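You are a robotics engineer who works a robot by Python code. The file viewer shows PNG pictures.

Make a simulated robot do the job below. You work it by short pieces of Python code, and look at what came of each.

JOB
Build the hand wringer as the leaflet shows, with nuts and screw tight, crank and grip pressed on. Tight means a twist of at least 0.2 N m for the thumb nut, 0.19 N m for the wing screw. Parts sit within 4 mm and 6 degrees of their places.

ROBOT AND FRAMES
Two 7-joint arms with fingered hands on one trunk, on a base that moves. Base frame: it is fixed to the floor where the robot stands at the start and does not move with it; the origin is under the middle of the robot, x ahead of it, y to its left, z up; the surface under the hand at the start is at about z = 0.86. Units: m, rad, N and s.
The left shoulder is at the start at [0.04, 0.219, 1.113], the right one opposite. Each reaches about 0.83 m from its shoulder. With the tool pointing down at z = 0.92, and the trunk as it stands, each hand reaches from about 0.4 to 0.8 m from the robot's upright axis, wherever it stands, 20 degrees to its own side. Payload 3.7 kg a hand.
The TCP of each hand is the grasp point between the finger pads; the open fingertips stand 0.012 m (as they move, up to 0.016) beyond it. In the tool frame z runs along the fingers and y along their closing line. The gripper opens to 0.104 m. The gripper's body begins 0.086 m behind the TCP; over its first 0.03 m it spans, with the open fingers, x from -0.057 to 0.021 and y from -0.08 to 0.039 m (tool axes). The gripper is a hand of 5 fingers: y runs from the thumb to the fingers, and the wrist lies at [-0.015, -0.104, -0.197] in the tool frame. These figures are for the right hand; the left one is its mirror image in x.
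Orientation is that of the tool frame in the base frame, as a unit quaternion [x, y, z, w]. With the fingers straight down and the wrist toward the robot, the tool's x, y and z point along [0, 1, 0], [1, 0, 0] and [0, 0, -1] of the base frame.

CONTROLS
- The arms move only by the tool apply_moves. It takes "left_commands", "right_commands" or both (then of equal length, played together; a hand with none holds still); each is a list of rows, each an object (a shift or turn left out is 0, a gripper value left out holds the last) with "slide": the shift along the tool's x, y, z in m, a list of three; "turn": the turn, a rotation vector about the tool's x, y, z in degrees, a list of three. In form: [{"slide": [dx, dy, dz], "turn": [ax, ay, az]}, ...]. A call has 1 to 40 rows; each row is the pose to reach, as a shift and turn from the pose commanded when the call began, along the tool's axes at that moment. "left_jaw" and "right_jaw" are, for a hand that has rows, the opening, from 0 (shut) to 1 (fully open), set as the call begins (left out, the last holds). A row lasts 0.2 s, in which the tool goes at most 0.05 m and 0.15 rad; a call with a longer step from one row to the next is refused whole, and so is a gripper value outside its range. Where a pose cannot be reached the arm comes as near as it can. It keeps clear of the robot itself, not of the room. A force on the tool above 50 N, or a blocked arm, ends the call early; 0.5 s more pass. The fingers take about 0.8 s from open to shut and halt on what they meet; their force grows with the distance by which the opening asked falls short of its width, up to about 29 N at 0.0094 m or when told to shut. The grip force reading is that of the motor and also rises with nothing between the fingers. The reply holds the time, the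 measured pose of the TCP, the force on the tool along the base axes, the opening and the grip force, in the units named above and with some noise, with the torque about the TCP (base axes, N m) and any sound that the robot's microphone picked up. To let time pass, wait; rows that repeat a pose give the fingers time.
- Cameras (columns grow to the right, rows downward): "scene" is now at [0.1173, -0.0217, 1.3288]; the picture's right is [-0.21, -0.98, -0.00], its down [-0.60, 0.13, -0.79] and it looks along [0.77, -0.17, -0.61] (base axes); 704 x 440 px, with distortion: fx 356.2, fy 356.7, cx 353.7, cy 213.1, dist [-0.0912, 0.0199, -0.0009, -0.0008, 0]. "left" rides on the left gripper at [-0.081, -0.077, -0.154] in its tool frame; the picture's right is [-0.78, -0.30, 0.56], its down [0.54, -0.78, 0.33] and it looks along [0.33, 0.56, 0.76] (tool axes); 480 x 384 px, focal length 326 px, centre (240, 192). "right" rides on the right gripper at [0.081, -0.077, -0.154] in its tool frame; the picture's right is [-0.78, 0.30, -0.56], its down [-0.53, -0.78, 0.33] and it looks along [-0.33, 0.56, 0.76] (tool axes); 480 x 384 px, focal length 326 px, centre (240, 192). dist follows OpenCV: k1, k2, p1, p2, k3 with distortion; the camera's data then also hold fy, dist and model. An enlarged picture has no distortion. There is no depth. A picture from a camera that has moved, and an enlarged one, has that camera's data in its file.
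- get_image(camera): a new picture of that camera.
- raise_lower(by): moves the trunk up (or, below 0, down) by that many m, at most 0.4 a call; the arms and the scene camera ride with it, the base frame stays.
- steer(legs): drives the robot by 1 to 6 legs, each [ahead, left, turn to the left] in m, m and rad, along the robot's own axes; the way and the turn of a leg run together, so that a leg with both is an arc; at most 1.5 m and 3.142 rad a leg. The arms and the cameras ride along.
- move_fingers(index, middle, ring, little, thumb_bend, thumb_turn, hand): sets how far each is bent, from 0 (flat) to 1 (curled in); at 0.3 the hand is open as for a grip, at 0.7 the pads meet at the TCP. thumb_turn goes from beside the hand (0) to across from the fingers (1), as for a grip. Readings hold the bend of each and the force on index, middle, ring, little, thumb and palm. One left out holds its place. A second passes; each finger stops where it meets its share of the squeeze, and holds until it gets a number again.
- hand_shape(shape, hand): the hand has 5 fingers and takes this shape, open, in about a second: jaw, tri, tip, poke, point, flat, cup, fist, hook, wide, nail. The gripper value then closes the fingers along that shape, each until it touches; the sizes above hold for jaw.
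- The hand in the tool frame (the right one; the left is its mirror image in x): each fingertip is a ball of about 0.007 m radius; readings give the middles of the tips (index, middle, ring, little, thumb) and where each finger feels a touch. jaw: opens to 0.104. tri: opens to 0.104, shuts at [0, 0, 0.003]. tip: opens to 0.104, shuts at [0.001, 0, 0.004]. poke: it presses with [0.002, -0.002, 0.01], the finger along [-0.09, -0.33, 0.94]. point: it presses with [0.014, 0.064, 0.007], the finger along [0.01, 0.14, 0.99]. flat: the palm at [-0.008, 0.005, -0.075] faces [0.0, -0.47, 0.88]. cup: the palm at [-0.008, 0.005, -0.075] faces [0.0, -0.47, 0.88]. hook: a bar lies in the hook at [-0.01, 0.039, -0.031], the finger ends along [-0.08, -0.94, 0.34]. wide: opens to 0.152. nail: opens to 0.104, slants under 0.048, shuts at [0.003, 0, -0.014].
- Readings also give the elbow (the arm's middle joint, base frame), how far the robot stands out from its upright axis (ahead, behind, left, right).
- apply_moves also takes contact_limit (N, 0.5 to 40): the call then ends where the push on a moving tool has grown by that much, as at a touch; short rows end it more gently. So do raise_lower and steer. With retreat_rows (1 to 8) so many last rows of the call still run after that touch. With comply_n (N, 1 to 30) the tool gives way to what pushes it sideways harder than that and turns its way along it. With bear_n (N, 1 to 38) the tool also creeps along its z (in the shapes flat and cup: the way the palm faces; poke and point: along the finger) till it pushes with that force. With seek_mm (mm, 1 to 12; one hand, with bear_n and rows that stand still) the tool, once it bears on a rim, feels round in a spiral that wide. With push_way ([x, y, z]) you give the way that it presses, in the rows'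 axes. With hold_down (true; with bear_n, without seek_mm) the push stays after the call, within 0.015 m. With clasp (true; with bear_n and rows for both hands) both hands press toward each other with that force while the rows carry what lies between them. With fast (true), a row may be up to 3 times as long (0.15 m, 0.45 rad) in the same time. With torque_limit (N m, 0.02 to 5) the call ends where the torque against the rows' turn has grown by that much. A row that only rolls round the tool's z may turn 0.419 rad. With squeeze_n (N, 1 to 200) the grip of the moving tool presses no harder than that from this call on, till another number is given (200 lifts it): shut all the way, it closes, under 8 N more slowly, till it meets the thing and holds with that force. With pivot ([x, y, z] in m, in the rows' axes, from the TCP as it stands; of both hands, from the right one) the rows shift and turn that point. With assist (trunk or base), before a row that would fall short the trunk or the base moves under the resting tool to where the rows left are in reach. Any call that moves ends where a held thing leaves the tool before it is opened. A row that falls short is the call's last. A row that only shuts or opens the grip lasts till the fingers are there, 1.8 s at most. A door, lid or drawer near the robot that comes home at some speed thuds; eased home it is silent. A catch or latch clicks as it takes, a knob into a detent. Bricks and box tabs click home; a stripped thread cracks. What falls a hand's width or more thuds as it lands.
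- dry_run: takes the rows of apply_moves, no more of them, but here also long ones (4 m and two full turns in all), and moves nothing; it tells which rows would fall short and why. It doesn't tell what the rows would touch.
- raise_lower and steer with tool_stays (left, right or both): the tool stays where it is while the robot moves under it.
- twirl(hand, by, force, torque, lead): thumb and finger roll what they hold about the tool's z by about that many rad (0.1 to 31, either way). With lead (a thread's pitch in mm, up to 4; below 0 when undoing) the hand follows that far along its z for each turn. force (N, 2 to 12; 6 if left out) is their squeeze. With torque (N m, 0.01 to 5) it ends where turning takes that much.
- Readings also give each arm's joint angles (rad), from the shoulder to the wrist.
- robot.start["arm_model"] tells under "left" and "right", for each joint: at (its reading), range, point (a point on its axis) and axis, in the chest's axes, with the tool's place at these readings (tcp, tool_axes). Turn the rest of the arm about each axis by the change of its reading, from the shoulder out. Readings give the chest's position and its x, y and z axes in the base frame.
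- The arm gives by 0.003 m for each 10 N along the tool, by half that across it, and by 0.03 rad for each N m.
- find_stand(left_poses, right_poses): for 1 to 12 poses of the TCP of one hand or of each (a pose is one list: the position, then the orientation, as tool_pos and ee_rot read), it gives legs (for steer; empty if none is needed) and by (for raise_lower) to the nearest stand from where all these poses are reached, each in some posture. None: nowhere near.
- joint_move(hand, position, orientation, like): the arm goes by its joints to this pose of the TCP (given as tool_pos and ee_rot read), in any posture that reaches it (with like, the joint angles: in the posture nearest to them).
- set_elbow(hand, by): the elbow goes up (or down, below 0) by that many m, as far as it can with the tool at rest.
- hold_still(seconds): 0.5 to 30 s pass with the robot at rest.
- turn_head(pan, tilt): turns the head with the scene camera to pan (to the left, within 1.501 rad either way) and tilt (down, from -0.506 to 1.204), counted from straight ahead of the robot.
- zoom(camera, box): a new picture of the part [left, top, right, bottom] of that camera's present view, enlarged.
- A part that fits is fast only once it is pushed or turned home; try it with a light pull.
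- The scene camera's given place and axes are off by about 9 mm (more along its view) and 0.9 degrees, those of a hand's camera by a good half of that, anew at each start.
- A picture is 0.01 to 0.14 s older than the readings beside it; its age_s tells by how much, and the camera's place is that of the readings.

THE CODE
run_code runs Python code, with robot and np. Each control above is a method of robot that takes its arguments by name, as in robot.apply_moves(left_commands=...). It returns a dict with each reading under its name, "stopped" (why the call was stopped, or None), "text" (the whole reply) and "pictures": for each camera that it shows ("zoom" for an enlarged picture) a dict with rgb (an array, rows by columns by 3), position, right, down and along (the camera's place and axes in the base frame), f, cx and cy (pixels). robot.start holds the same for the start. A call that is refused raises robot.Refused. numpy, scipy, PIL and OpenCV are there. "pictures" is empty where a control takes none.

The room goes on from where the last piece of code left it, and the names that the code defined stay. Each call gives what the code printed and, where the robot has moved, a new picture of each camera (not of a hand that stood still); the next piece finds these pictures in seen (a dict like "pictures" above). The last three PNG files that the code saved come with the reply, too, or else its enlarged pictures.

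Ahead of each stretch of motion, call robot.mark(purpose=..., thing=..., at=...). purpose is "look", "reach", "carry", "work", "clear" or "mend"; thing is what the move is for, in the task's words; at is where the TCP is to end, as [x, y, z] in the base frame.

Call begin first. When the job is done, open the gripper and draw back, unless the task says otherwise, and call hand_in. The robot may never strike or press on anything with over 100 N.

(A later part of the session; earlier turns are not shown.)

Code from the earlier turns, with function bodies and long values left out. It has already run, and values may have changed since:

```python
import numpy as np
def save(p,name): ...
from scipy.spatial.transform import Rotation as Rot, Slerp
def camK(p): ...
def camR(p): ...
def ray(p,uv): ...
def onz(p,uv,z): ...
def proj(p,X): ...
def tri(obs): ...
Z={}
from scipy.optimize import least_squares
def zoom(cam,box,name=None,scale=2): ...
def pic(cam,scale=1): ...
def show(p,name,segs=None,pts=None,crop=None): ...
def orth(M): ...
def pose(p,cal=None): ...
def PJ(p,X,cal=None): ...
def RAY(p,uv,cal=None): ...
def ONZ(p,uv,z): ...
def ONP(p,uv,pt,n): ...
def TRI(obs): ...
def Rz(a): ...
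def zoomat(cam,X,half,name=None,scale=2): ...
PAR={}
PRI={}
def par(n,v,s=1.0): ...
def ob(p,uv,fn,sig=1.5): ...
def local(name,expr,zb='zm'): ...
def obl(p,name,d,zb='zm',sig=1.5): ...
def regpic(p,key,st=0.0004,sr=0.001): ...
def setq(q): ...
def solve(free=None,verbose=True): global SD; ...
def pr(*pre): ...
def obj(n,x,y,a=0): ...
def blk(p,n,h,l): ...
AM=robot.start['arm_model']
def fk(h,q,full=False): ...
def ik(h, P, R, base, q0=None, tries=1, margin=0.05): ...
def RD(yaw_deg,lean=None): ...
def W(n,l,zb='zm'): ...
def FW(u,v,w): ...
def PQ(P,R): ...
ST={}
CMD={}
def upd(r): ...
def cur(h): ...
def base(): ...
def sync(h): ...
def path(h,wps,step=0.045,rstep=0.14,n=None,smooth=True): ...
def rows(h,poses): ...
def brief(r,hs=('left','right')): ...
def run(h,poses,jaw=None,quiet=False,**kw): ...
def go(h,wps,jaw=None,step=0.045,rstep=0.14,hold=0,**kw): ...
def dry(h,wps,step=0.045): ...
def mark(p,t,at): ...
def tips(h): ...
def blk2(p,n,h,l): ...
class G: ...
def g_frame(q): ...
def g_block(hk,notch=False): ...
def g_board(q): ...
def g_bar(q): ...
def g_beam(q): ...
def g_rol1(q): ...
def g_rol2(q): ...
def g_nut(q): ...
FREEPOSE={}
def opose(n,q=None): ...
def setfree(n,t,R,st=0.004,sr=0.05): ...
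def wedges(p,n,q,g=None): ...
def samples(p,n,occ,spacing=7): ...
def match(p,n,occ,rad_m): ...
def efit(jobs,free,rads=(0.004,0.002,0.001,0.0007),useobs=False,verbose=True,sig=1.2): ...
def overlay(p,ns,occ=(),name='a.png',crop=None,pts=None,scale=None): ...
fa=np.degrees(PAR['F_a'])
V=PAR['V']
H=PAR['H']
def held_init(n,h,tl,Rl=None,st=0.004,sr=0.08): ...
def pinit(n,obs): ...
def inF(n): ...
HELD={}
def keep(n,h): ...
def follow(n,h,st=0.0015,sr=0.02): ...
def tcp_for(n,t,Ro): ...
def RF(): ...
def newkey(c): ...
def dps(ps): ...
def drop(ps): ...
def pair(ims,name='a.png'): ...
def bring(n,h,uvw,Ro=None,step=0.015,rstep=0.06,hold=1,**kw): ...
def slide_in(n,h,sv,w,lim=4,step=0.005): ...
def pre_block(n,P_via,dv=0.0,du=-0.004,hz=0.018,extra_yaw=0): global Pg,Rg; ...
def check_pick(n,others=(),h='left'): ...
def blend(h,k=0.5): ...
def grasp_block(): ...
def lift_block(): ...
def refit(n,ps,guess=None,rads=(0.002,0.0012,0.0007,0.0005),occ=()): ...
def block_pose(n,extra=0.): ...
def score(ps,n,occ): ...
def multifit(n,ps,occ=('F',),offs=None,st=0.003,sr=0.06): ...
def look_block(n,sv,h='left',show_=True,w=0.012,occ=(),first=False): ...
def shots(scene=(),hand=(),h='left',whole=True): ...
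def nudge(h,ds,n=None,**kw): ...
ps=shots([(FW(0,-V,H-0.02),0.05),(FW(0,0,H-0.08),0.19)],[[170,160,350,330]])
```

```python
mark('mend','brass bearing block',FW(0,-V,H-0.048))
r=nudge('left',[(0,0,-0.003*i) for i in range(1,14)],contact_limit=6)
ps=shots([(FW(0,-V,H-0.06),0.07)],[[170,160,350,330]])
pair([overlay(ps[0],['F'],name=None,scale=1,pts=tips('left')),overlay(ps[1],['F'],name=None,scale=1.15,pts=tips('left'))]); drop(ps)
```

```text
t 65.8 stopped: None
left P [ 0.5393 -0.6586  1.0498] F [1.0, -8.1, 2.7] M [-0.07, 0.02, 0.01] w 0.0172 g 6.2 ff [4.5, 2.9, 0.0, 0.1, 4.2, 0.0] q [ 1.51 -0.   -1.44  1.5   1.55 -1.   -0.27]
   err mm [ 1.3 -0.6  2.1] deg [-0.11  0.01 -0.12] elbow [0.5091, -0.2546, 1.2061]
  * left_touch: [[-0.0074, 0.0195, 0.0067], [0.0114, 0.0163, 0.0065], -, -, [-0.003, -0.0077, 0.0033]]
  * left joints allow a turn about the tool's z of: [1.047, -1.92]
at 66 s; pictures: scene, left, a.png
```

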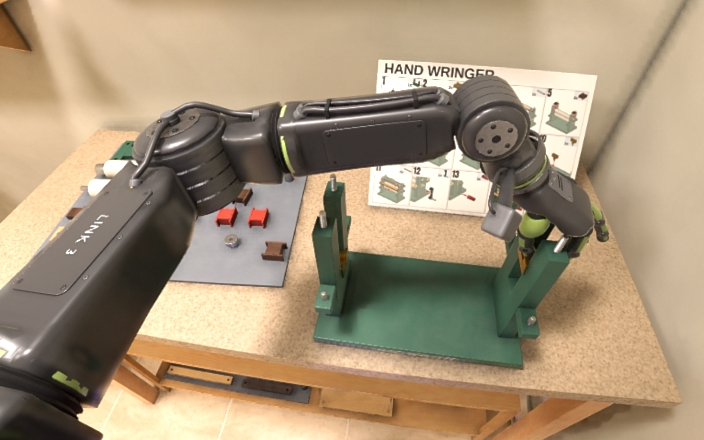

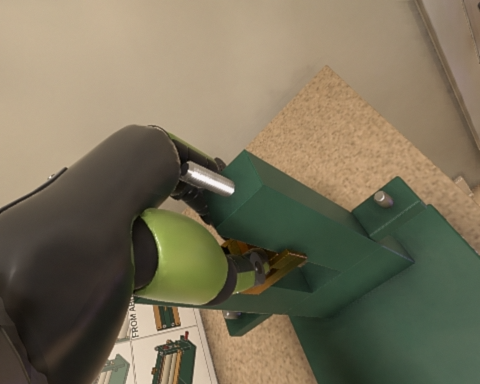

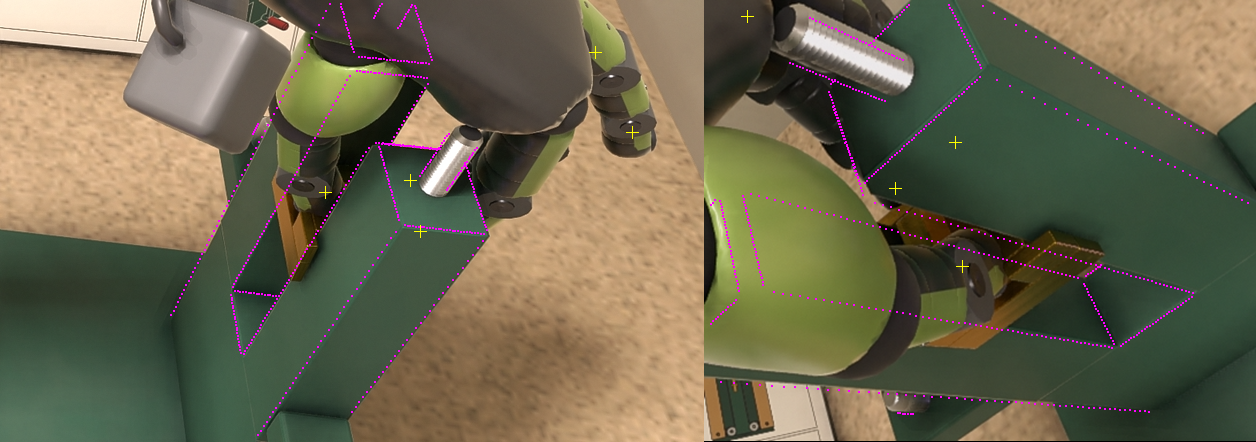

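```python
mark('clear','brass bearing block',FW(0,-V,H+0.07))
r=upd(robot.move_fingers(hand='left',index=0.5,middle=0.5,thumb_bend=0.52)); brief(r,('left',)); print(r['left_fingertips'])
if r['left_fingertips'][4][1]<-0.02:
    P,R=CMD['left']; r=go('left',[(P+[0,0,0.11],None)],step=0.03)
setfree('br1',FW(0,-V,PAR['hs']),RF(),0.002,0.05)
ps=shots([(FW(0,-V,PAR['hs']+0.02),0.05)],[[230,200,420,352]])
pair([overlay(ps[0],['br1','F'],name=None,scale=1),overlay(ps[1],['br1','F'],name=None,scale=1.15)]); drop(ps)
```

```text
t 67.1 stopped: None
left P [ 0.5386 -0.6549  1.0462] F [-0.8, -0.2, 1.4] M [-0.03, 0.02, 0.02] w 0.0508 g 0.1 ff [0.0, 0.0, 0.0, 0.0, 0.0, 0.1] q [ 1.51 -0.   -1.44  1.5   1.54 -1.01 -0.27]
   err mm [ 0.6  3.1 -1.5] deg [0.47 0.08 0.04] elbow [0.5104, -0.256, 1.2059]
  * left_mean force: [0.17, -1.55, 0.39]
  * right_mean force: [0.07, 0.11, -0.14]
[[-0.0058, 0.0337, 0.0043], [0.0106, 0.0329, 0.0045], [0.0307, 0.0845, -0.0119], [0.0493, 0.0693, -0.0281], [-0.0001, -0.032, 0.0036]]
t 68.4 stopped: None
left P [ 0.5366 -0.6559  1.1571] F [-0.2, 0.0, -0.3] M [-0.02, 0.02, -0.01] w 0.0496 g 0.1 ff [0.1, 0.0, 0.0, 0.0, 0.1, 0.0] q [ 1.74 -0.03 -1.35  1.42  1.76 -1.12 -0.28]
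   err mm [-1.4  2.1 -0.6] deg [0.47 0.08 0.04] elbow [0.5042, -0.2611, 1.2814]
  * left joints allow a turn about the tool's z of: [0.873, -1.92]
at 68 s; pictures: scene, left, a.png
```

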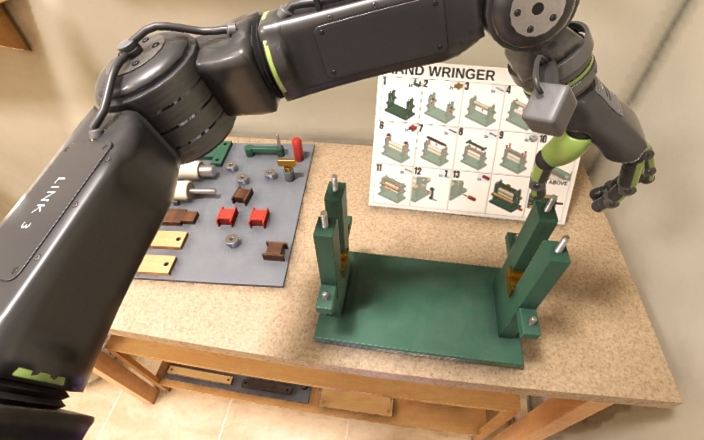

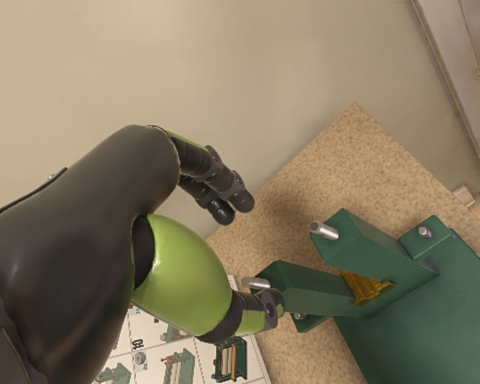

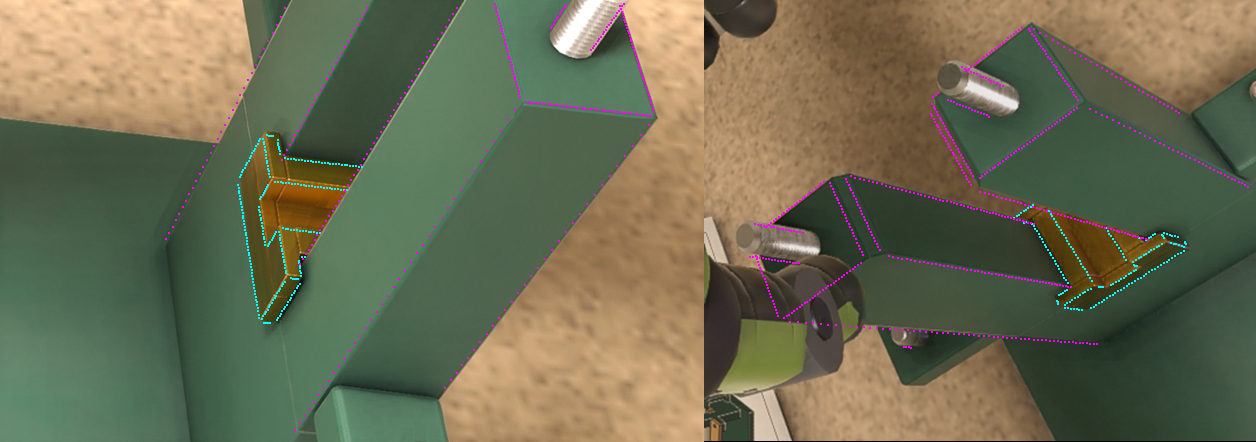

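```python
def ike(h,P,R,b,ez,q0,margin=0.03):
    Rb=Rz(b[2]); o=np.array([b[0],b[1],b[3]]); Pc=Rb.T@(np.array(P)-o); Rc=Rb.T@R; rg=np.array(AM[h]['range'])
    def f(q):
        T,Rt,pts,_=fk(h,q,True); return np.r_[Pc-T,0.2*Rot.from_matrix(Rc@Rt.T).as_rotvec(),0.02*(pts[3][2]+b[3]-ez)]
    r=least_squares(f,np.clip(q0,rg[:,0]+margin+1e-3,rg[:,1]-margin-1e-3),bounds=(rg[:,0]+margin,rg[:,1]-margin),max_nfev=60)
    T,Rt,pts,_=fk(h,r.x,True); return r.x,np.linalg.norm(r.fun[:6]),Rb@pts[3]+o,Rb@pts[5]+o
def segd(a,b,p):
    t=np.clip((p-a)@(b-a)/((b-a)@(b-a)),0,1); return np.linalg.norm(a+t*(b-a)-p)
def raysegd(o,X,a,b): return min(segd(a,b,o+(X-o)*t) for t in np.linspace(0,1,40))
qL=[1.5,0.2,-1.2,1.5,0.9,-1.7,1.2]
for b in [(0.149,-0.447,-0.016,1.223),(0.06,-0.45,0,1.223),(0.0,-0.45,0,1.223),(0.06,-0.42,-0.3,1.223),(0.1,-0.3,-0.5,1.223)]:
    cam=np.array([b[0],b[1],b[3]+0.21])+Rz(b[2])@[0.125,0,0]; print(b)
    for w in (H+0.05,H,0.113):
      for ez in (1.1,1.25):
        q,e,el,wr=ike('left',FW(0,0,w),RD(fa),b,ez,qL)
        print('  w %.2f err %.3f'%(w,e),np.round(q,2),np.round(el,2),'post gap %.3f'%segd(el,wr,FW(-0.04,V,H+0.02)),'view L %.3f R %.3f'%(raysegd(cam,FW(0,V,min(w,H)),el,wr),raysegd(cam,FW(0,-V,min(w,H)),el,wr)))
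```

```text
(0.149, -0.447, -0.016, 1.223)
  w 0.28 err 0.000 [ 1.59  0.07 -1.2   1.88  1.02 -1.98  1.52] [ 0.51 -0.23  1.24] post gap 0.172 view L 0.067 R 0.087
  w 0.28 err 0.000 [ 1.63  0.08 -1.23  1.88  1.06 -1.94  1.55] [ 0.51 -0.23  1.25] post gap 0.180 view L 0.069 R 0.087
  w 0.23 err 0.000 [ 1.44  0.07 -1.23  1.94  0.87 -1.98  1.52] [ 0.51 -0.23  1.19] post gap 0.129 view L 0.034 R 0.072
  w 0.23 err 0.000 [ 1.64  0.12 -1.41  1.93  1.05 -1.8   1.65] [ 0.51 -0.21  1.25] post gap 0.164 view L 0.046 R 0.072
  w 0.11 err 0.000 [ 1.16  0.11 -1.37  1.95  0.56 -1.86  1.49] [ 0.48 -0.22  1.1 ] post gap 0.063 view L 0.008 R 0.073
  w 0.11 err 0.000 [ 1.67  0.1  -1.82  1.95  0.94 -1.48  1.89] [ 0.51 -0.22  1.25] post gap 0.103 view L 0.036 R 0.073
(0.06, -0.45, 0, 1.223)
  w 0.28 err 0.000 [ 1.37 -0.04 -0.94  1.59  0.64 -1.98  1.06] [ 0.41 -0.26  1.17] post gap 0.155 view L 0.044 R 0.127
  w 0.28 err 0.000 [ 1.63  0.09 -1.26  1.59  0.99 -1.75  1.28] [ 0.41 -0.22  1.25] post gap 0.201 view L 0.076 R 0.128
  w 0.23 err 0.000 [ 1.17 -0.08 -0.89  1.64  0.42 -1.98  0.97] [ 0.39 -0.27  1.11] post gap 0.128 view L 0.003 R 0.105
  w 0.23 err 0.000 [ 1.64  0.13 -1.44  1.64  1.02 -1.61  1.39] [ 0.41 -0.21  1.25] post gap 0.182 view L 0.054 R 0.105
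  w 0.11 err 0.000 [ 1.15  0.09 -1.25  1.65  0.53 -1.67  1.23] [ 0.39 -0.22  1.1 ] post gap 0.101 view L 0.009 R 0.093
  w 0.11 err 0.000 [ 1.67  0.1  -1.84  1.65  0.98 -1.29  1.64] [ 0.41 -0.22  1.25] post gap 0.123 view L 0.045 R 0.093
(0.0, -0.45, 0, 1.223)
  w 0.28 err 0.000 [ 1.16 -0.37 -0.45  1.34 -0.03 -1.94  0.5 ] [ 0.31 -0.35  1.12] post gap 0.184 view L 0.015 R 0.125
  w 0.28 err 0.000 [ 1.63  0.04 -1.26  1.34  0.96 -1.63  1.11] [ 0.35 -0.24  1.25] post gap 0.218 view L 0.075 R 0.149
  w 0.23 err 0.000 [ 1.1  -0.24 -0.63  1.39  0.13 -1.87  0.65] [ 0.32 -0.32  1.1 ] post gap 0.163 view L 0.020 R 0.120
  w 0.23 err 0.000 [ 1.64  0.08 -1.45  1.39  1.02 -1.49  1.22] [ 0.35 -0.22  1.25] post gap 0.195 view L 0.054 R 0.123
  w 0.11 err 0.000 [ 1.14  0.03 -1.15  1.4   0.49 -1.55  1.05] [ 0.33 -0.24  1.1 ] post gap 0.122 view L 0.007 R 0.108
  w 0.11 err 0.000 [ 1.67  0.06 -1.87  1.4   1.06 -1.15  1.47] [ 0.35 -0.23  1.25] post gap 0.136 view L 0.049 R 0.108
(0.06, -0.42, -0.3, 1.223)
  w 0.28 err 0.000 [ 1.53  0.32 -1.13  1.78  0.91 -1.98  1.39] [ 0.48 -0.23  1.22] post gap 0.164 view L 0.084 R 0.132
  w 0.28 err 0.000 [ 1.64  0.36 -1.26  1.78  1.03 -1.88  1.46] [ 0.48 -0.22  1.25] post gap 0.186 view L 0.094 R 0.131
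  w 0.23 err 0.000 [ 1.36  0.31 -1.1   1.83  0.76 -1.98  1.37] [ 0.47 -0.23  1.17] post gap 0.124 view L 0.045 R 0.109
  w 0.23 err 0.000 [ 1.65  0.4  -1.44  1.83  1.03 -1.74  1.57] [ 0.48 -0.21  1.25] post gap 0.169 view L 0.069 R 0.109
  w 0.11 err 0.000 [ 1.13  0.36 -1.21  1.84  0.54 -1.8   1.41] [ 0.45 -0.21  1.1 ] post gap 0.076 view L 0.026 R 0.097
  w 0.11 err 0.000 [ 1.68  0.37 -1.86  1.84  0.95 -1.42  1.81] [ 0.48 -0.22  1.25] post gap 0.109 view L 0.060 R 0.097
(0.1, -0.3, -0.5, 1.223)
  w 0.28 err 0.000 [ 1.67  0.22 -1.31  1.65  1.02 -1.98  1.65] [ 0.54 -0.23  1.26] post gap 0.183 view L 0.101 R 0.107
  w 0.28 err 0.000 [ 1.67  0.22 -1.31  1.65  1.02 -1.98  1.65] [ 0.54 -0.23  1.26] post gap 0.183 view L 0.101 R 0.107
  w 0.23 err 0.000 [ 1.52  0.22 -1.3   1.7   0.89 -1.98  1.66] [ 0.54 -0.23  1.21] post gap 0.138 view L 0.067 R 0.076
  w 0.23 err 0.000 [ 1.65  0.25 -1.44  1.7   1.02 -1.87  1.74] [ 0.54 -0.22  1.25] post gap 0.159 view L 0.078 R 0.076
  w 0.11 err 0.000 [ 1.14  0.21 -1.23  1.71  0.5  -1.93  1.58] [ 0.51 -0.22  1.1 ] post gap 0.049 view L 0.034 R 0.059
  w 0.11 err 0.000 [ 1.67  0.22 -1.85  1.71  1.03 -1.54  1.98] [ 0.54 -0.23  1.25] post gap 0.098 view L 0.078 R 0.059
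at 68 s; pictures: none, as the robot has not moved
```

```python
PAR['r1r']=0.006; PRI['r1r']=(0.006,0.0005)
a_=Z['s_long']
e1=ONZ(a_,(1182,249),PAR['zm']+PAR['rR']); e2=ONZ(a_,(297,387),PAR['zm']+PAR['rR']); c=opose('rol1')[0]; print(e1-c,e2-c)
PAR['r1L']=np.linalg.norm(e1-c); PAR['r1l']=np.linalg.norm(e2-c)
efit([(Z['s_long'],['rol1','rol2'],[]),(Z['l_all'],['rol1','rol2'],[]),(Z['s2m'],['rol1','rol2'],[])],['rol1_*','rol2_*','rR','rL','r1l','r1L','r1r','r2l','r2r','rz'],rads=(0.002,0.001,0.0007)); pr('rol','rR','rL','r1','r2','rz')
def drive(x,y,th,**kw):
    b=ST['robot x, y, heading']; d=Rz(-b[2])@np.array([x-b[0],y-b[1],0]); dth=th-b[2]
    if abs(dth)>1e-3:   # a leg with a turn is an arc
        A=np.array([[np.sin(dth),-(1-np.cos(dth))],[1-np.cos(dth),np.sin(dth)]])/dth; d[:2]=np.linalg.solve(A,d[:2])
    r=upd(robot.steer(legs=[[float(d[0]),float(d[1]),float(dth)]],**kw)); sync('left'); sync('right')
    print('stand',r['robot x, y, heading'],r['stopped'],'L',cur('left')[0],'out',r['stands out']); return r
def rel_for(P,R,stand):
    """the pose to take now so that after driving to stand it is (P,R)"""
    b=ST['robot x, y, heading']; A=Rz(b[2]-stand[2])
    return A@(np.array(P)-[stand[0],stand[1],0])+[b[0],b[1],0],A@R
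SP=(0.20,-0.30,0.0)
c=opose('rol1')[0]; Rg=RD(np.degrees(PAR['rol1_a'])); Pg=c+Rz(PAR['rol1_a'])@[0,-0.012,0.0]
mark('reach','lower roller',Pg)
P,R=rel_for(Pg+[0,0,0.13],Rg,SP)
blend('left'); wps=[([0.56,-0.55,1.19],RD(-75)),([0.60,-0.33,1.18],RD(-45)),(P,R)]
dry('left',wps)
r=go('left',wps,step=0.045)
r=upd(robot.hand_shape(shape='jaw',hand='left'))
r=drive(*SP)
```

```text
[ 0.0018 -0.1812  0.0004] [-0.0039  0.1583  0.0004]
s0/rol1 153:99% s0/rol2 104:92% l0/rol1 125:98% l0/rol2 113:92% s2/rol1 97:75% s2/rol2 104:80% 
rR 0.0224±0.0001; rL 0.1220±0.0003; r1l 0.1570±0.0015; r1L 0.1900±0.0030; r1r 0.0060±0.0003; r2l 0.1538±0.0005; r2r 0.0143±0.0004; rz -0.0004±0.0004; rol1_x 0.7827±0.0004; rol1_y 0.1022±0.0004; rol1_a 0.0199±0.0023; rol2_x 0.8529±0.0005; rol2_y 0.1037±0.0003; rol2_a 0.0197±0.0032
every row is in reach
left fingertips at the last pose, as now bent (base frame): [[0.774, -0.07, 1.017], [0.774, -0.053, 1.017], [0.824, -0.033, 1.032], [0.809, -0.015, 1.049], [0.709, -0.064, 1.018]]
t 72.7 stopped: None
left P [ 0.7405 -0.0641  1.0209] F [0.3, -0.1, -0.2] M [0.0, 0.0, -0.01] w 0.0496 g 0.1 ff [0.0, 0.1, 0.0, 0.0, 0.0, 0.0] q [ 1.57  1.1  -1.57  1.49  1.27 -0.98  0.49]
   err mm [3.2 0.9 0.9] deg [ 0.49  0.   -0.04] elbow [0.3584, 0.043, 1.2206]
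  * left joints allow a turn about the tool's z of: [1.396, -2.269]
stand [0.1985, -0.2945, -0.002] None L [0.7866 0.0923 1.0195] out [0.661, 0.301, 0.557, 0.428]
at 76 s; pictures: scene, right, left
```

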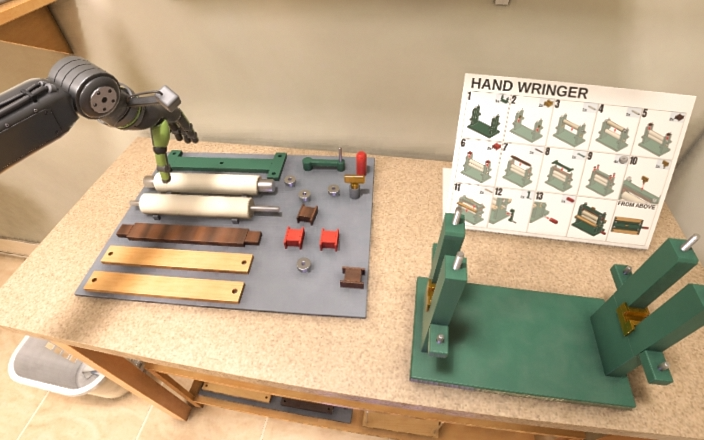

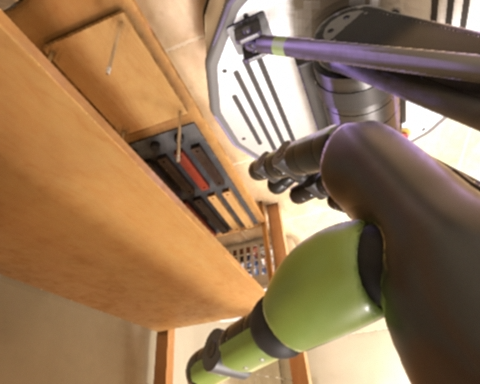

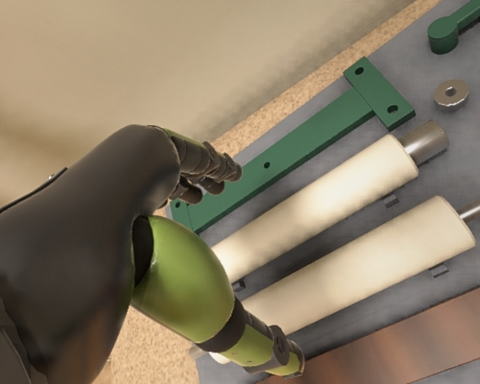

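```python
r=go('left',[(Pg+[0,0,0.06],Rg),(Pg+[0,0,0.04],Rg)],step=0.03,jaw=0.53,hold=1); print(r['left_fingertips'])
ps=shots([(c,0.11),(opose('beam')[0]+[0,-0.1,0],0.05)],[[0,0,480,384],[300,0,480,160]])
efit([(ps[0],['bar','bd2','beam'],['rol1','rol2']),(ps[1],['beam','nB'],['rol2']),(ps[2],['beam','bar'],['rol1','rol2']),(ps[3],['beam'],['rol2'])],dps(ps),rads=(0.003,0.0015,0.001)); print([p['dp'] for p in ps[::2]])
CALSET=[(ps[1],['beam','nB'],['rol2']),(ps[2],['beam','bar','rol1','rol2'],[]),(ps[3],['beam'],['rol2']),(ps[0],['bar','bd2','beam','rol1','rol2'],[])]
pair([overlay(ps[0],['rol1','rol2'],name=None,scale=1,pts=tips('left')),overlay(ps[2],['rol1','rol2','beam'],name=None,scale=1.15)]); overlay(ps[1],['beam','nB'],['rol2'],name='b.png',scale=1.3)
```

```text
t 79.2 stopped: None
left P [0.7814 0.088  0.9301] F [-1.8, -0.1, 0.9] M [0.03, -0.03, 0.0] w 0.0518 g 0.1 ff [0.1, 0.0, 0.0, 0.0, 0.0, 0.0] q [ 1.38  1.09 -1.6   1.46  1.16 -0.79  0.58]
   err mm [-1.6 -2.2  0.1] deg [-0.08  0.08 -0.09] elbow [0.4035, 0.19, 1.1903]
  * left joints allow a turn about the tool's z of: [1.396, -2.269]
[[-0.0059, 0.0331, 0.0046], [0.0107, 0.0352, 0.0048], [0.0286, 0.0349, -0.0006], [0.0415, 0.0366, -0.0133], [0.0001, -0.0315, 0.0033]]
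s47/bar 288:99% s47/bd2 64:94% s47/beam 233:87% s47/beam 292:67% s47/nB 57:40% l48/beam 135:91% l48/bar 54:100% l48/beam 181:81% 
[array([-0.0002, -0.0006,  0.0006, -0.0003, -0.0001, -0.0007]), array([-0.0004, -0.0002,  0.0008, -0.0004, -0.0007, -0.0005])]
at 79 s; pictures: scene, left, a.png, b.png
```

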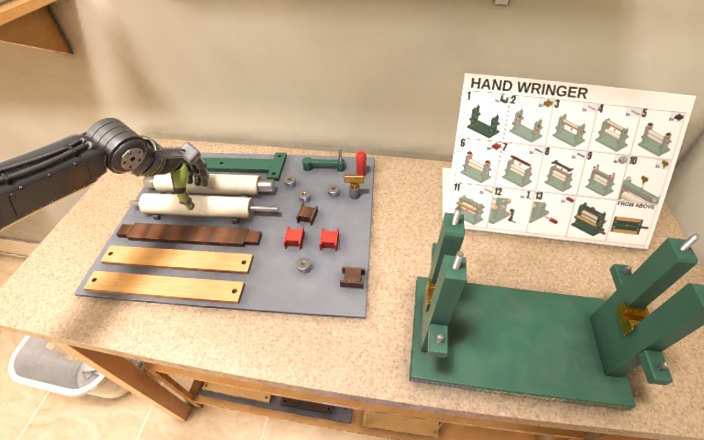

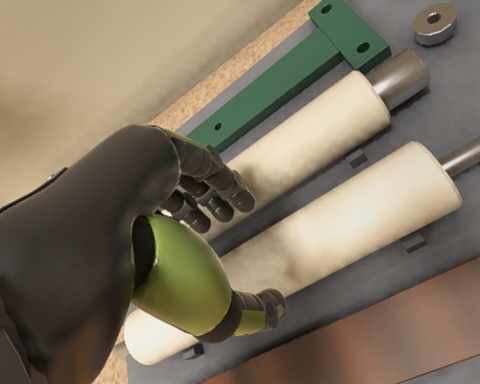

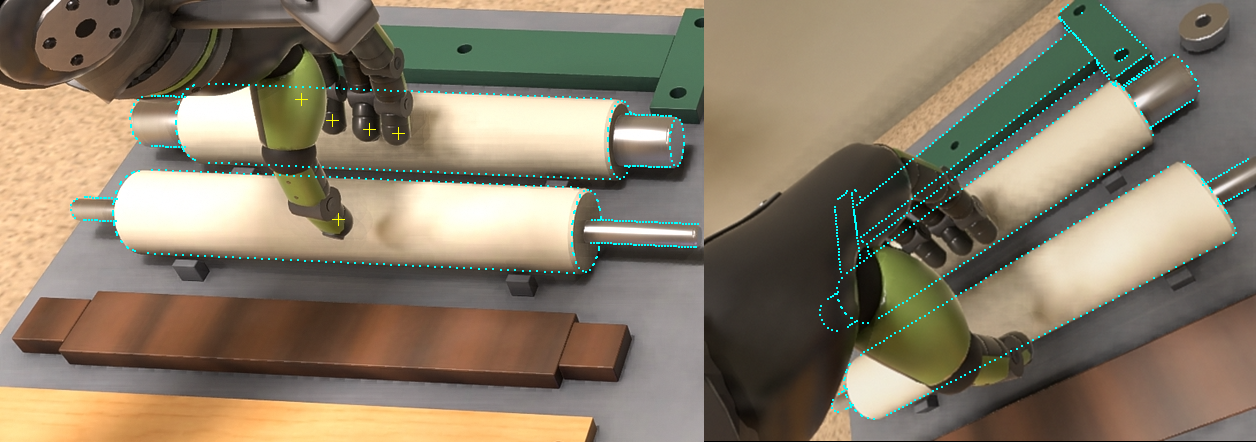

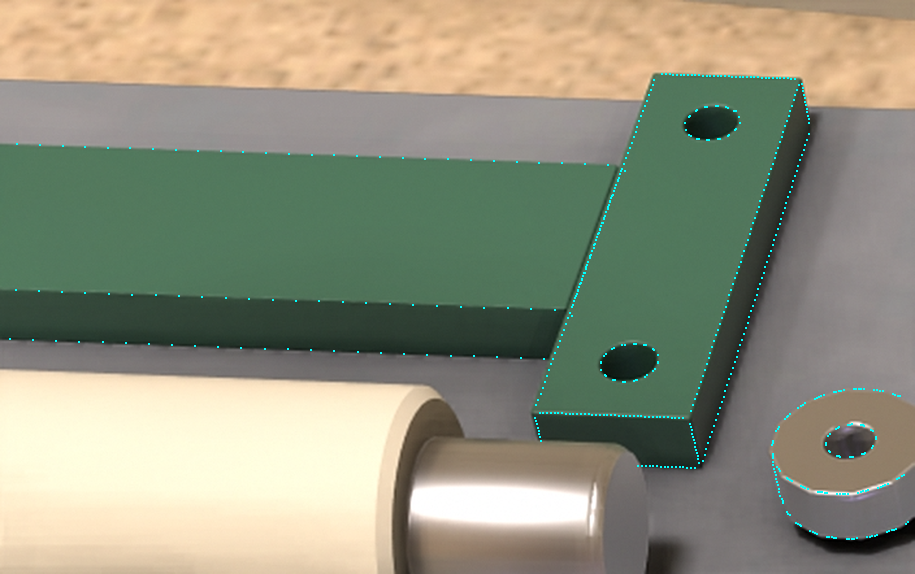

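```python
blend('left',0.7)
r=go('left',[(Pg+[-0.001,0,0.0],Rg)],step=0.012,hold=1)
r=run('left',[CMD['left']],jaw=0.0,squeeze_n=24); print(r['left_fingertips'])
setfree('rol1',*opose('rol1')); keep('rol1','left'); print(HELD['rol1'])
mark('carry','lower roller',FW(0,-0.012,0.113))
P=CMD['left'][0].copy()
r=go('left',[(P+[0,0,0.01],None),(P+[0,0,0.04],None)],step=0.012); print(r['left_fingertips'])
```

```text
t 80.7 stopped: None
left P [0.7818 0.0905 0.898 ] F [-5.7, 0.3, 9.5] M [0.1, -0.51, 0.09] w 0.0532 g 0.0 ff [0.0, 11.2, 0.0, 0.1, 0.0, 0.1] q [ 1.32  1.06 -1.64  1.42  1.1  -0.69  0.62]
   err mm [-0.2  0.3  8. ] deg [ 0.09 -1.21 -0.01] elbow [0.406, 0.1866, 1.18]
  * left_touch: [-, [0.0109, 0.0484, -0.0037], -, -, -]
  * left joints allow a turn about the tool's z of: [1.222, -2.094]
t 81.8 stopped: None
left P [0.7836 0.0903 0.8976] F [-2.4, 0.9, 7.2] M [0.1, -0.24, -0.03] w 0.0407 g 24.0 ff [5.5, 10.2, 2.0, 0.1, 12.1, 0.1] q [ 1.32  1.06 -1.64  1.42  1.11 -0.69  0.61]
   err mm [1.6 0.1 7.6] deg [ 0.17 -0.97 -0.01] elbow [0.4104, 0.1834, 1.1784]
  * left_mean force: [-3.57, -0.16, 9.34]
  * left_touch: [[-0.0057, 0.0212, 0.0047], [0.011, 0.0212, 0.0041], [0.0282, 0.0199, 0.0015], -, [0.0005, -0.0242, 0.0025]]
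  * right_mean force: [-0.05, 0.28, 0.19]
  * left joints allow a turn about the tool's z of: [1.222, -2.094]
[[-0.0059, 0.0252, 0.0031], [0.0112, 0.0269, 0.003], [0.0285, 0.0248, 0.0002], [0.042, 0.0241, -0.0122], [-0.0006, -0.0282, 0.0032]]
(array([ 0.0119, -0.0008,  0.0076]), array([[ 0.0001,  1.    ,  0.0027],
       [ 0.9999, -0.0001,  0.017 ],
       [ 0.017 ,  0.0027, -0.9999]]))
t 83.1 stopped: None
left P [0.7845 0.0904 0.9304] F [-0.5, 0.0, -7.5] M [-0.08, 0.01, 0.01] w 0.0348 g 23.9 ff [12.2, 5.3, 1.9, 0.0, 19.2, 0.1] q [ 1.38  1.08 -1.6   1.45  1.17 -0.79  0.57]
   err mm [2.5 0.2 0.4] deg [-0.08  0.08 -0.01] elbow [0.4044, 0.1911, 1.1881]
  * left_touch: [[-0.0059, 0.0217, 0.0039], [0.0096, 0.0215, 0.0047], [0.0267, 0.0188, 0.0017], -, [-0.0005, -0.0218, 0.004]]
  * left joints allow a turn about the tool's z of: [1.396, -2.094]
[[-0.0062, 0.0259, 0.0039], [0.0109, 0.026, 0.0034], [0.0266, 0.0236, -0.0003], [0.0429, 0.0226, -0.0131], [-0.0012, -0.0266, 0.0024]]
at 83 s; pictures: scene, left
```

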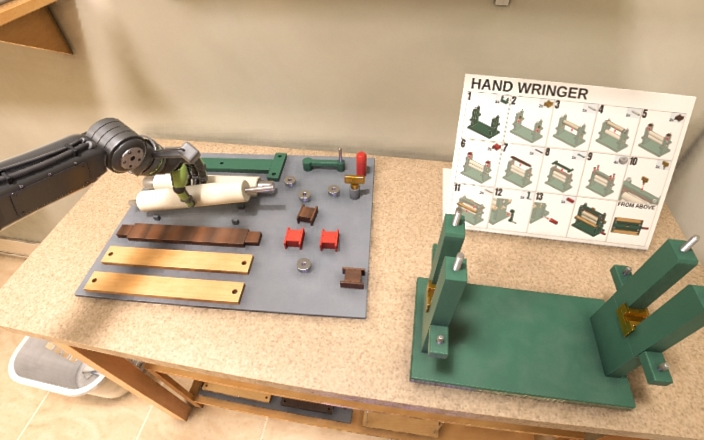

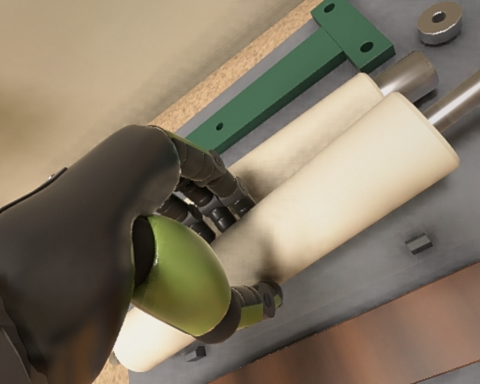

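```python
follow('rol1','left',0.004,0.08)
ps=shots([(c+[0,-0.01,0.03],0.125)],[[0,0,480,384]])
efit([(ps[0],['bar','bd2','beam'],['rol1','rol2']),(ps[1],['beam','bar'],['rol1','rol2'])],dps(ps),rads=(0.002,0.001))
t0,R0_=opose('rol1'); best=None
for tl in (0,-0.04,-0.08,-0.12):
  for yw in (0,0.04):
    setfree('rol1',t0,Rot.from_rotvec([tl,0,yw]).as_matrix()@R0_,0.004,[0.08,0.001,0.08])
    efit([(p,['rol1'],[]) for p in ps],['rol1_d*'],rads=(0.005,0.003,0.002,0.001,0.0007),verbose=False); s=score(ps,'rol1',[])
    if best is None or s>best[0]: best=(s,opose('rol1'))
setfree('rol1',*best[1]); keep('rol1','left'); print(best[0],HELD['rol1'][0],np.degrees(Rot.from_matrix(opose('rol1')[1]).as_rotvec()))
pair([overlay(ps[0],['rol1','rol2'],name=None,scale=1,pts=tips('left')),overlay(ps[1],['rol1','rol2'],name=None,scale=1.15)]); drop(ps)
```

```text
s49/bar 265:100% s49/bd2 84:100% s49/beam 224:89% l50/beam 140:89% l50/bar 52:65% 
0.6657296912051042 [ 0.011  -0.002   0.0102] [-8.67    1.0124  3.0373]
at 83 s; pictures: a.png
```

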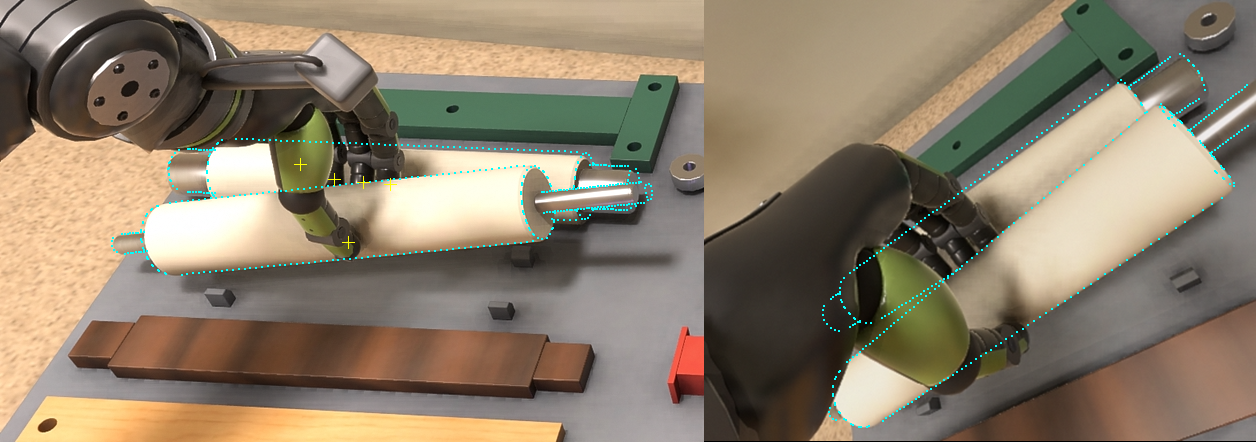

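```python
mark('mend','lower roller',c)
sync('left'); P,R=CMD['left']; t,_=opose('rol1')
R1=Rz(np.radians(-1.8))@R; P1=c-R1@HELD['rol1'][0]
r=go('left',[(P1+[0,0,0.018],R1),(P1+[0,0,0.0005],R1)],step=0.006,hold=1)
r=run('left',[CMD['left']],jaw=0.50); print(r['left_fingertips'])
FREEPOSE.pop('rol1')
ps=shots([(c+[0,-0.01,0.0],0.125)],[[0,0,480,384]])
efit([(ps[0],['bar','bd2','beam'],['rol1','rol2']),(ps[1],['beam','bar'],['rol1','rol2'])],dps(ps),rads=(0.002,0.001))
refit('rol1',ps,rads=(0.004,0.002,0.001)); refit('rol2',ps,occ=['rol1'],rads=(0.003,0.002,0.001))
pair([overlay(ps[0],['rol1','rol2'],name=None,scale=1,pts=tips('left')),overlay(ps[1],['rol1','rol2'],name=None,scale=1.15)]); drop(ps)
```

```text
t 84.5 stopped: None
left P [0.7842 0.0917 0.9017] F [1.0, -2.2, -5.4] M [0.14, 0.0, -0.05] w 0.0345 g 23.9 ff [10.7, 5.1, 5.0, 0.0, 19.6, 0.0] q [ 1.32  1.06 -1.61  1.41  1.16 -0.72  0.55]
   err mm [-0.4  0.5  1. ] deg [ 0.24 -0.25  0.34] elbow [0.4077, 0.1867, 1.179]
  * left_touch: [[-0.0072, 0.0217, 0.0049], [0.0099, 0.021, 0.0057], [0.0269, 0.0191, 0.0006], -, [-0.001, -0.0228, 0.0037]]
  * left joints allow a turn about the tool's z of: [1.222, -2.094]
t 86.3 stopped: None
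left P [0.7825 0.0924 0.9009] F [-0.5, -0.5, 1.9] M [0.03, -0.1, -0.04] w 0.0522 g 0.1 ff [0.1, 1.9, 0.0, 0.0, 0.1, 0.0] q [ 1.32  1.07 -1.61  1.41  1.16 -0.71  0.54]
   err mm [-2.1  1.2  0.2] deg [ 0.08 -0.24  0.34] elbow [0.4054, 0.187, 1.1795]
  * left_mean force: [-0.55, -0.46, -0.55]
  * left_touch: [-, [0.0115, 0.0515, -0.0019], -, -, -]
  * right_mean force: [-0.14, -0.11, 0.11]
  * left joints allow a turn about the tool's z of: [1.222, -2.094]
[[-0.0057, 0.0326, 0.0048], [0.0121, 0.0328, 0.0038], [0.0267, 0.0339, 0.0005], [0.0428, 0.0364, -0.0126], [0.0, -0.0354, 0.003]]
s51/bar 270:97% s51/bd2 131:99% s51/beam 257:93% l52/beam 120:80% l52/bar 53:64% 
s51/rol1 174:78% l52/rol1 103:85% 
rol1_x 0.7813±0.0002; rol1_y 0.1027±0.0003; rol1_a 0.0248±0.0018; rol1_d0 0.0000±0.0003; rol1_d1 0.0000±0.0003; rol1_d2 0.0000±0.0004; rol1_d3 0.0000±0.0033; rol1_d4 0.0000±0.0010; rol1_d5 0.0000±0.0030
s51/rol2 151:77% l52/rol2 96:85% 
rol2_x 0.8524±0.0003; rol2_y 0.1032±0.0003; rol2_a 0.0201±0.0026
at 86 s; pictures: scene, left, a.png
```

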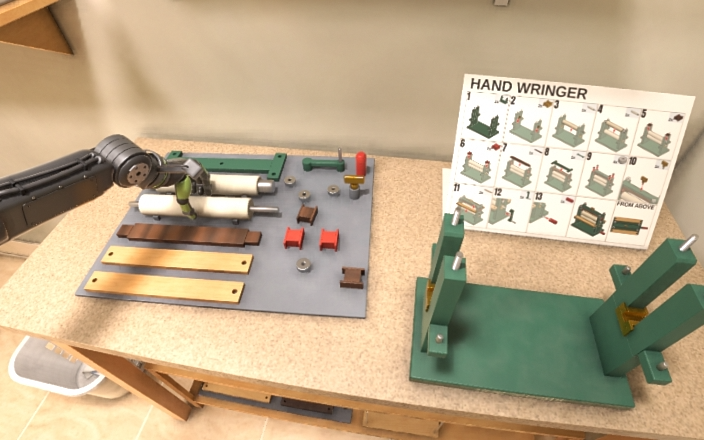

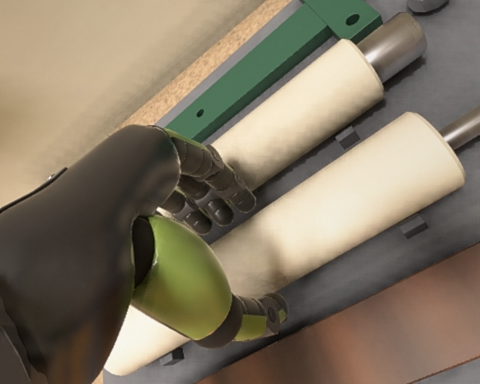

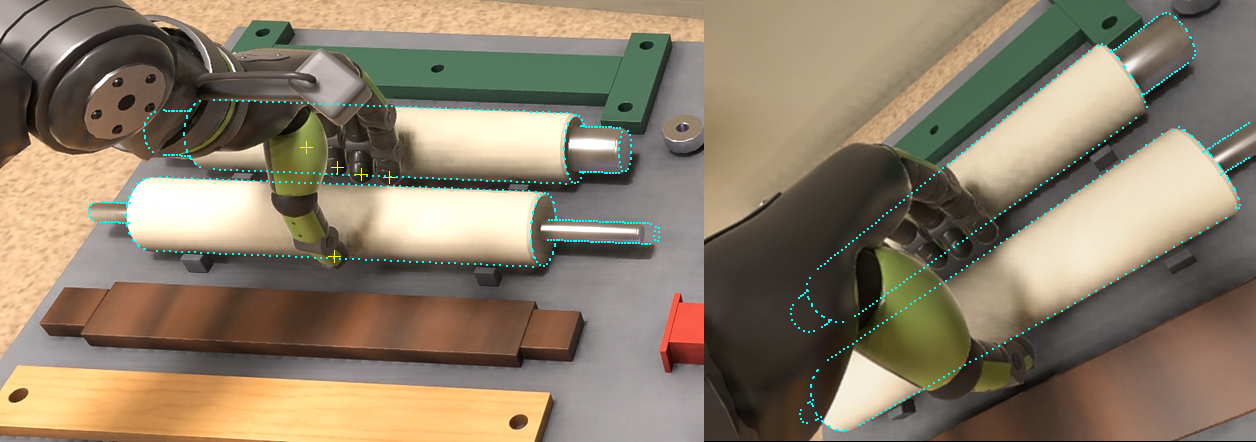

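```python
PAR['r1L']=0.1825; PRI['r1L']=(0.1825,0.002)
c=opose('rol1')[0]; A=Rz(PAR['rol1_a']); Rg=A@Rot.from_rotvec(np.radians([0,-12,0])).as_matrix()@RD(0); Pg=c+A@[0,-0.001,0.0]
blend('left',0.7); P,R=CMD['left']
r=go('left',[((P+Pg)/2+[-0.001,0,0.004],Rg),(Pg,Rg)],step=0.006,rstep=0.08,hold=1)
r=run('left',[CMD['left']],jaw=0.0,squeeze_n=200); print(r['left_fingertips'])
setfree('rol1',*opose('rol1')); keep('rol1','left'); print(HELD['rol1'][0])
mark('carry','lower roller',FW(0,0,0.113))
P=CMD['left'][0].copy()
r=go('left',[(P+[0,0,0.01],None),(P+[0,0,0.04],None)],step=0.012); print(r['left_fingertips'])
def fit_roller(n,ps,occ=(),tls=(0,-0.05,0.05),yws=(0,0.04),dvs=(0,)):
    t0,R0_=opose(n); best=None
    for tl in tls:
      for yw in yws:
       for dv in dvs:
        setfree(n,t0+R0_@[0,dv,0],Rot.from_rotvec([tl,0,yw]).as_matrix()@R0_,0.003,[0.06,0.001,0.06])
        efit([(p,[n],list(occ)) for p in ps],[n+'_d*'],rads=(0.004,0.003,0.002,0.001,0.0007),verbose=False); s=score(ps,n,occ)
        if best is None or s>best[0]: best=(s,opose(n))
    t,R=best[1]; ax=R[:,1]; R=Rot.align_vectors([ax],[RF()[:,1]])[0].as_matrix()@RF()
    setfree(n,t,R); keep(n,'left'); print('score %.2f'%best[0],'in hand',HELD[n][0],'inF',inF(n))
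follow('rol1','left')
ps=shots([(c+[0,-0.01,0.03],0.125)],[[0,0,480,384]])
efit([(ps[0],['bar','bd2','beam'],['rol1','rol2']),(ps[1],['beam','bar'],['rol1','rol2'])],dps(ps),rads=(0.002,0.001))
fit_roller('rol1',ps)
pair([overlay(ps[0],['rol1','rol2'],name=None,scale=1,pts=tips('left')),overlay(ps[1],['rol1','rol2'],name=None,scale=1.15)]); drop(ps)
```

```text
t 87.9 stopped: None
left P [0.7824 0.1027 0.8891] F [-0.5, -0.2, 0.1] M [0.01, -0.03, 0.01] w 0.0521 g 0.1 ff [0.0, 0.0, 0.0, 0.0, 0.0, 0.0] q [ 1.22  1.16 -1.61  1.53  0.72 -0.51  0.94]
   err mm [ 1.1  1.  -0.9] deg [ 0.19 -0.02 -0.1 ] elbow [0.3776, 0.2003, 1.1703]
  * left joints allow a turn about the tool's z of: [0.175, -2.618]
t 89.5 stopped: None
left P [0.7823 0.1029 0.8891] F [1.6, -0.1, -0.9] M [0.1, -0.02, -0.25] w 0.0339 g 28.9 ff [14.5, 7.5, 4.2, 2.6, 27.3, 0.0] q [ 1.22  1.16 -1.61  1.53  0.73 -0.5   0.92]
   err mm [ 1.   1.2 -0.9] deg [ 0.3  -0.09 -0.41] elbow [0.3776, 0.2003, 1.1703]
  * left_mean force: [0.89, -0.19, 0.0]
  * left_touch: [[-0.0048, 0.0216, 0.0036], [0.0112, 0.0221, 0.0025], [0.0284, 0.0221, 0.0001], [0.0437, 0.0196, -0.0095], [0.001, -0.0231, 0.0018]]
  * right_mean force: [-0.11, -0.15, 0.1]
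  * left joints allow a turn about the tool's z of: [0.175, -2.618]
[[-0.0053, 0.0247, 0.0035], [0.0108, 0.0263, 0.0035], [0.0283, 0.0263, 0.0002], [0.0432, 0.0238, -0.0122], [-0.0003, -0.0269, 0.0034]]
[-0.0002 -0.0008 -0.0011]
t 90.8 stopped: None
left P [0.7807 0.1019 0.931 ] F [-0.5, 0.0, -7.2] M [0.02, -0.01, -0.02] w 0.0329 g 28.9 ff [14.9, 7.1, 2.8, 0.8, 26.9, 0.0] q [ 1.3   1.2  -1.59  1.6   0.83 -0.59  0.84]
   err mm [-0.6  0.2  1. ] deg [ 0.19 -0.02 -0.1 ] elbow [0.3739, 0.2067, 1.1825]
  * left_touch: [[-0.0049, 0.022, 0.0029], [0.011, 0.0202, 0.0025], [0.0276, 0.0196, 0.0002], [0.0419, 0.0172, -0.0101], [-0.0026, -0.0235, 0.0019]]
  * left joints allow a turn about the tool's z of: [0.175, -2.793]
[[-0.0051, 0.026, 0.0043], [0.012, 0.0242, 0.0043], [0.0279, 0.0252, -0.0003], [0.0429, 0.0212, -0.0118], [-0.002, -0.0264, 0.0023]]
s53/bar 263:100% s53/bd2 85:99% s53/beam 216:95% l54/beam 136:80% l54/bar 37:100% 
score 0.51 in hand [ 0.0011 -0.001   0.0002] inF (array([0.1824, 0.6391, 0.0662]), array([-1.4346, -0.    ,  9.207 ]))
at 91 s; pictures: scene, left, a.png
```

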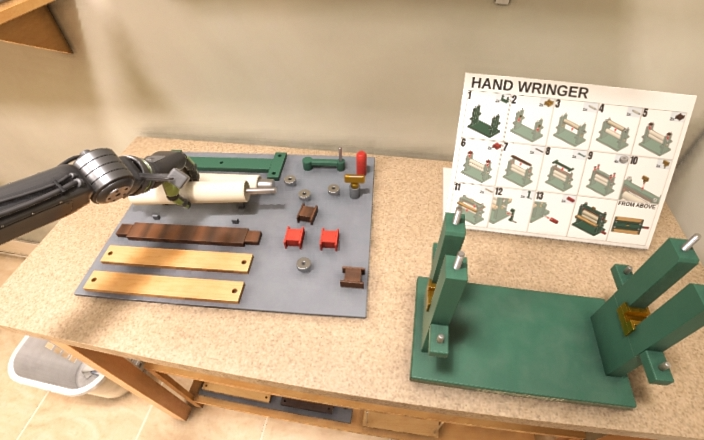

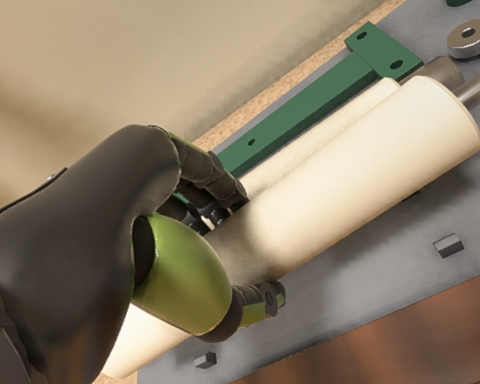

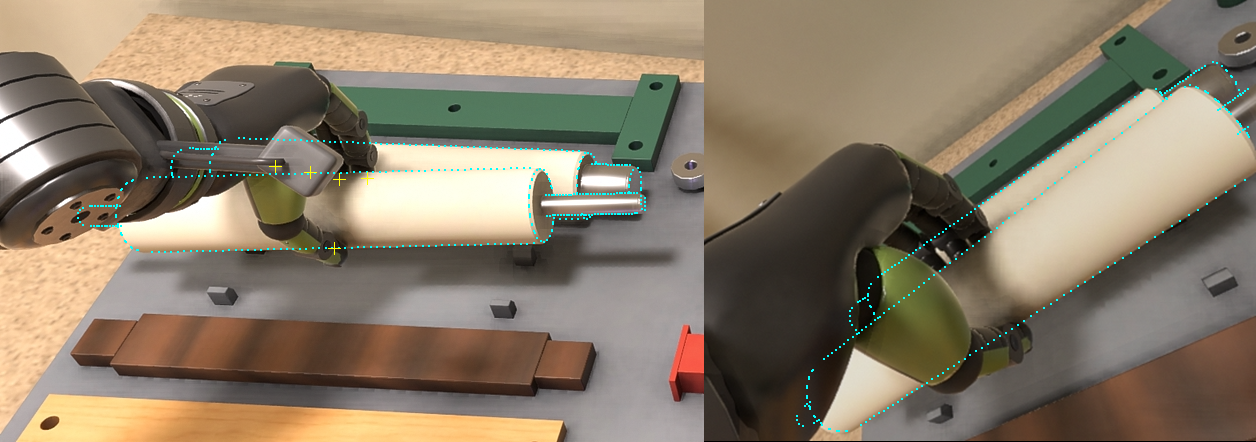

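```python
SQ=(0.10,-0.42,-0.25)
def roller_pose(n,uvw,lean=0.):
    # hand pose that puts the roller's axis along the frame's, the hand leaning by lean degrees
    R=RD(fa,None); R=RF()@Rot.from_rotvec(np.radians([0,lean,0])).as_matrix()@RD(0)
    ax=R@HELD[n][1][:,1]; R=Rot.align_vectors([RF()[:,1]],[ax])[0].as_matrix()@R
    return FW(*uvw)-R@HELD[n][0],R
P,R=CMD['left']
r=go('left',[(P+[-0.01,-0.01,0.1],None),(P+[-0.05,-0.04,0.21],RD(0))],step=0.04,quiet=True)
r=drive(*SQ)
Ph,Rh=roller_pose('rol1',(0,0,H+0.04),0)
wps=[(Ph+[0.05,0.18,0.05],Rh),(Ph+[0,0.03,0.045],Rh),(Ph+[0,0,0.02],Rh),(Ph,Rh)]
dry('left',wps)
r=go('left',wps,step=0.03,hold=1); print(r['left_fingertips'])
```

```text
stand [0.1019, -0.421, -0.261] None L [ 0.7035 -0.2118  1.1418] out [0.59, 0.3, 0.573, 0.43]
every row is in reach
left fingertips at the last pose, as now bent (base frame): [[0.575, -0.531, 1.129], [0.577, -0.514, 1.129], [0.58, -0.498, 1.132], [0.579, -0.482, 1.147], [0.524, -0.517, 1.13]]
t 99.0 stopped: None
left P [ 0.5484 -0.5188  1.134 ] F [-0.1, -0.3, -7.0] M [0.0, 0.02, -0.01] w 0.0311 g 28.7 ff [14.6, 7.4, 2.9, 2.2, 27.1, 0.0] q [ 1.84  0.37 -1.49  1.92  1.22 -1.71  1.61]
   err mm [-2.8  3.2 -0.7] deg [-0.17  0.04 -0.05] elbow [0.5047, -0.2045, 1.3046]
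  * left_touch: [[-0.0055, 0.022, 0.0043], [0.0118, 0.0215, 0.003], [0.028, 0.0218, 0.0009], [0.0437, 0.0169, -0.0108], [-0.0002, -0.0232, 0.0029]]
  * left joints allow a turn about the tool's z of: [3.665, -2.094]
[[-0.0062, 0.0247, 0.0038], [0.0125, 0.0253, 0.0038], [0.0278, 0.0246, 0.0011], [0.043, 0.0222, -0.0121], [0.0001, -0.0272, 0.0029]]
at 99 s; pictures: scene, right, left
```

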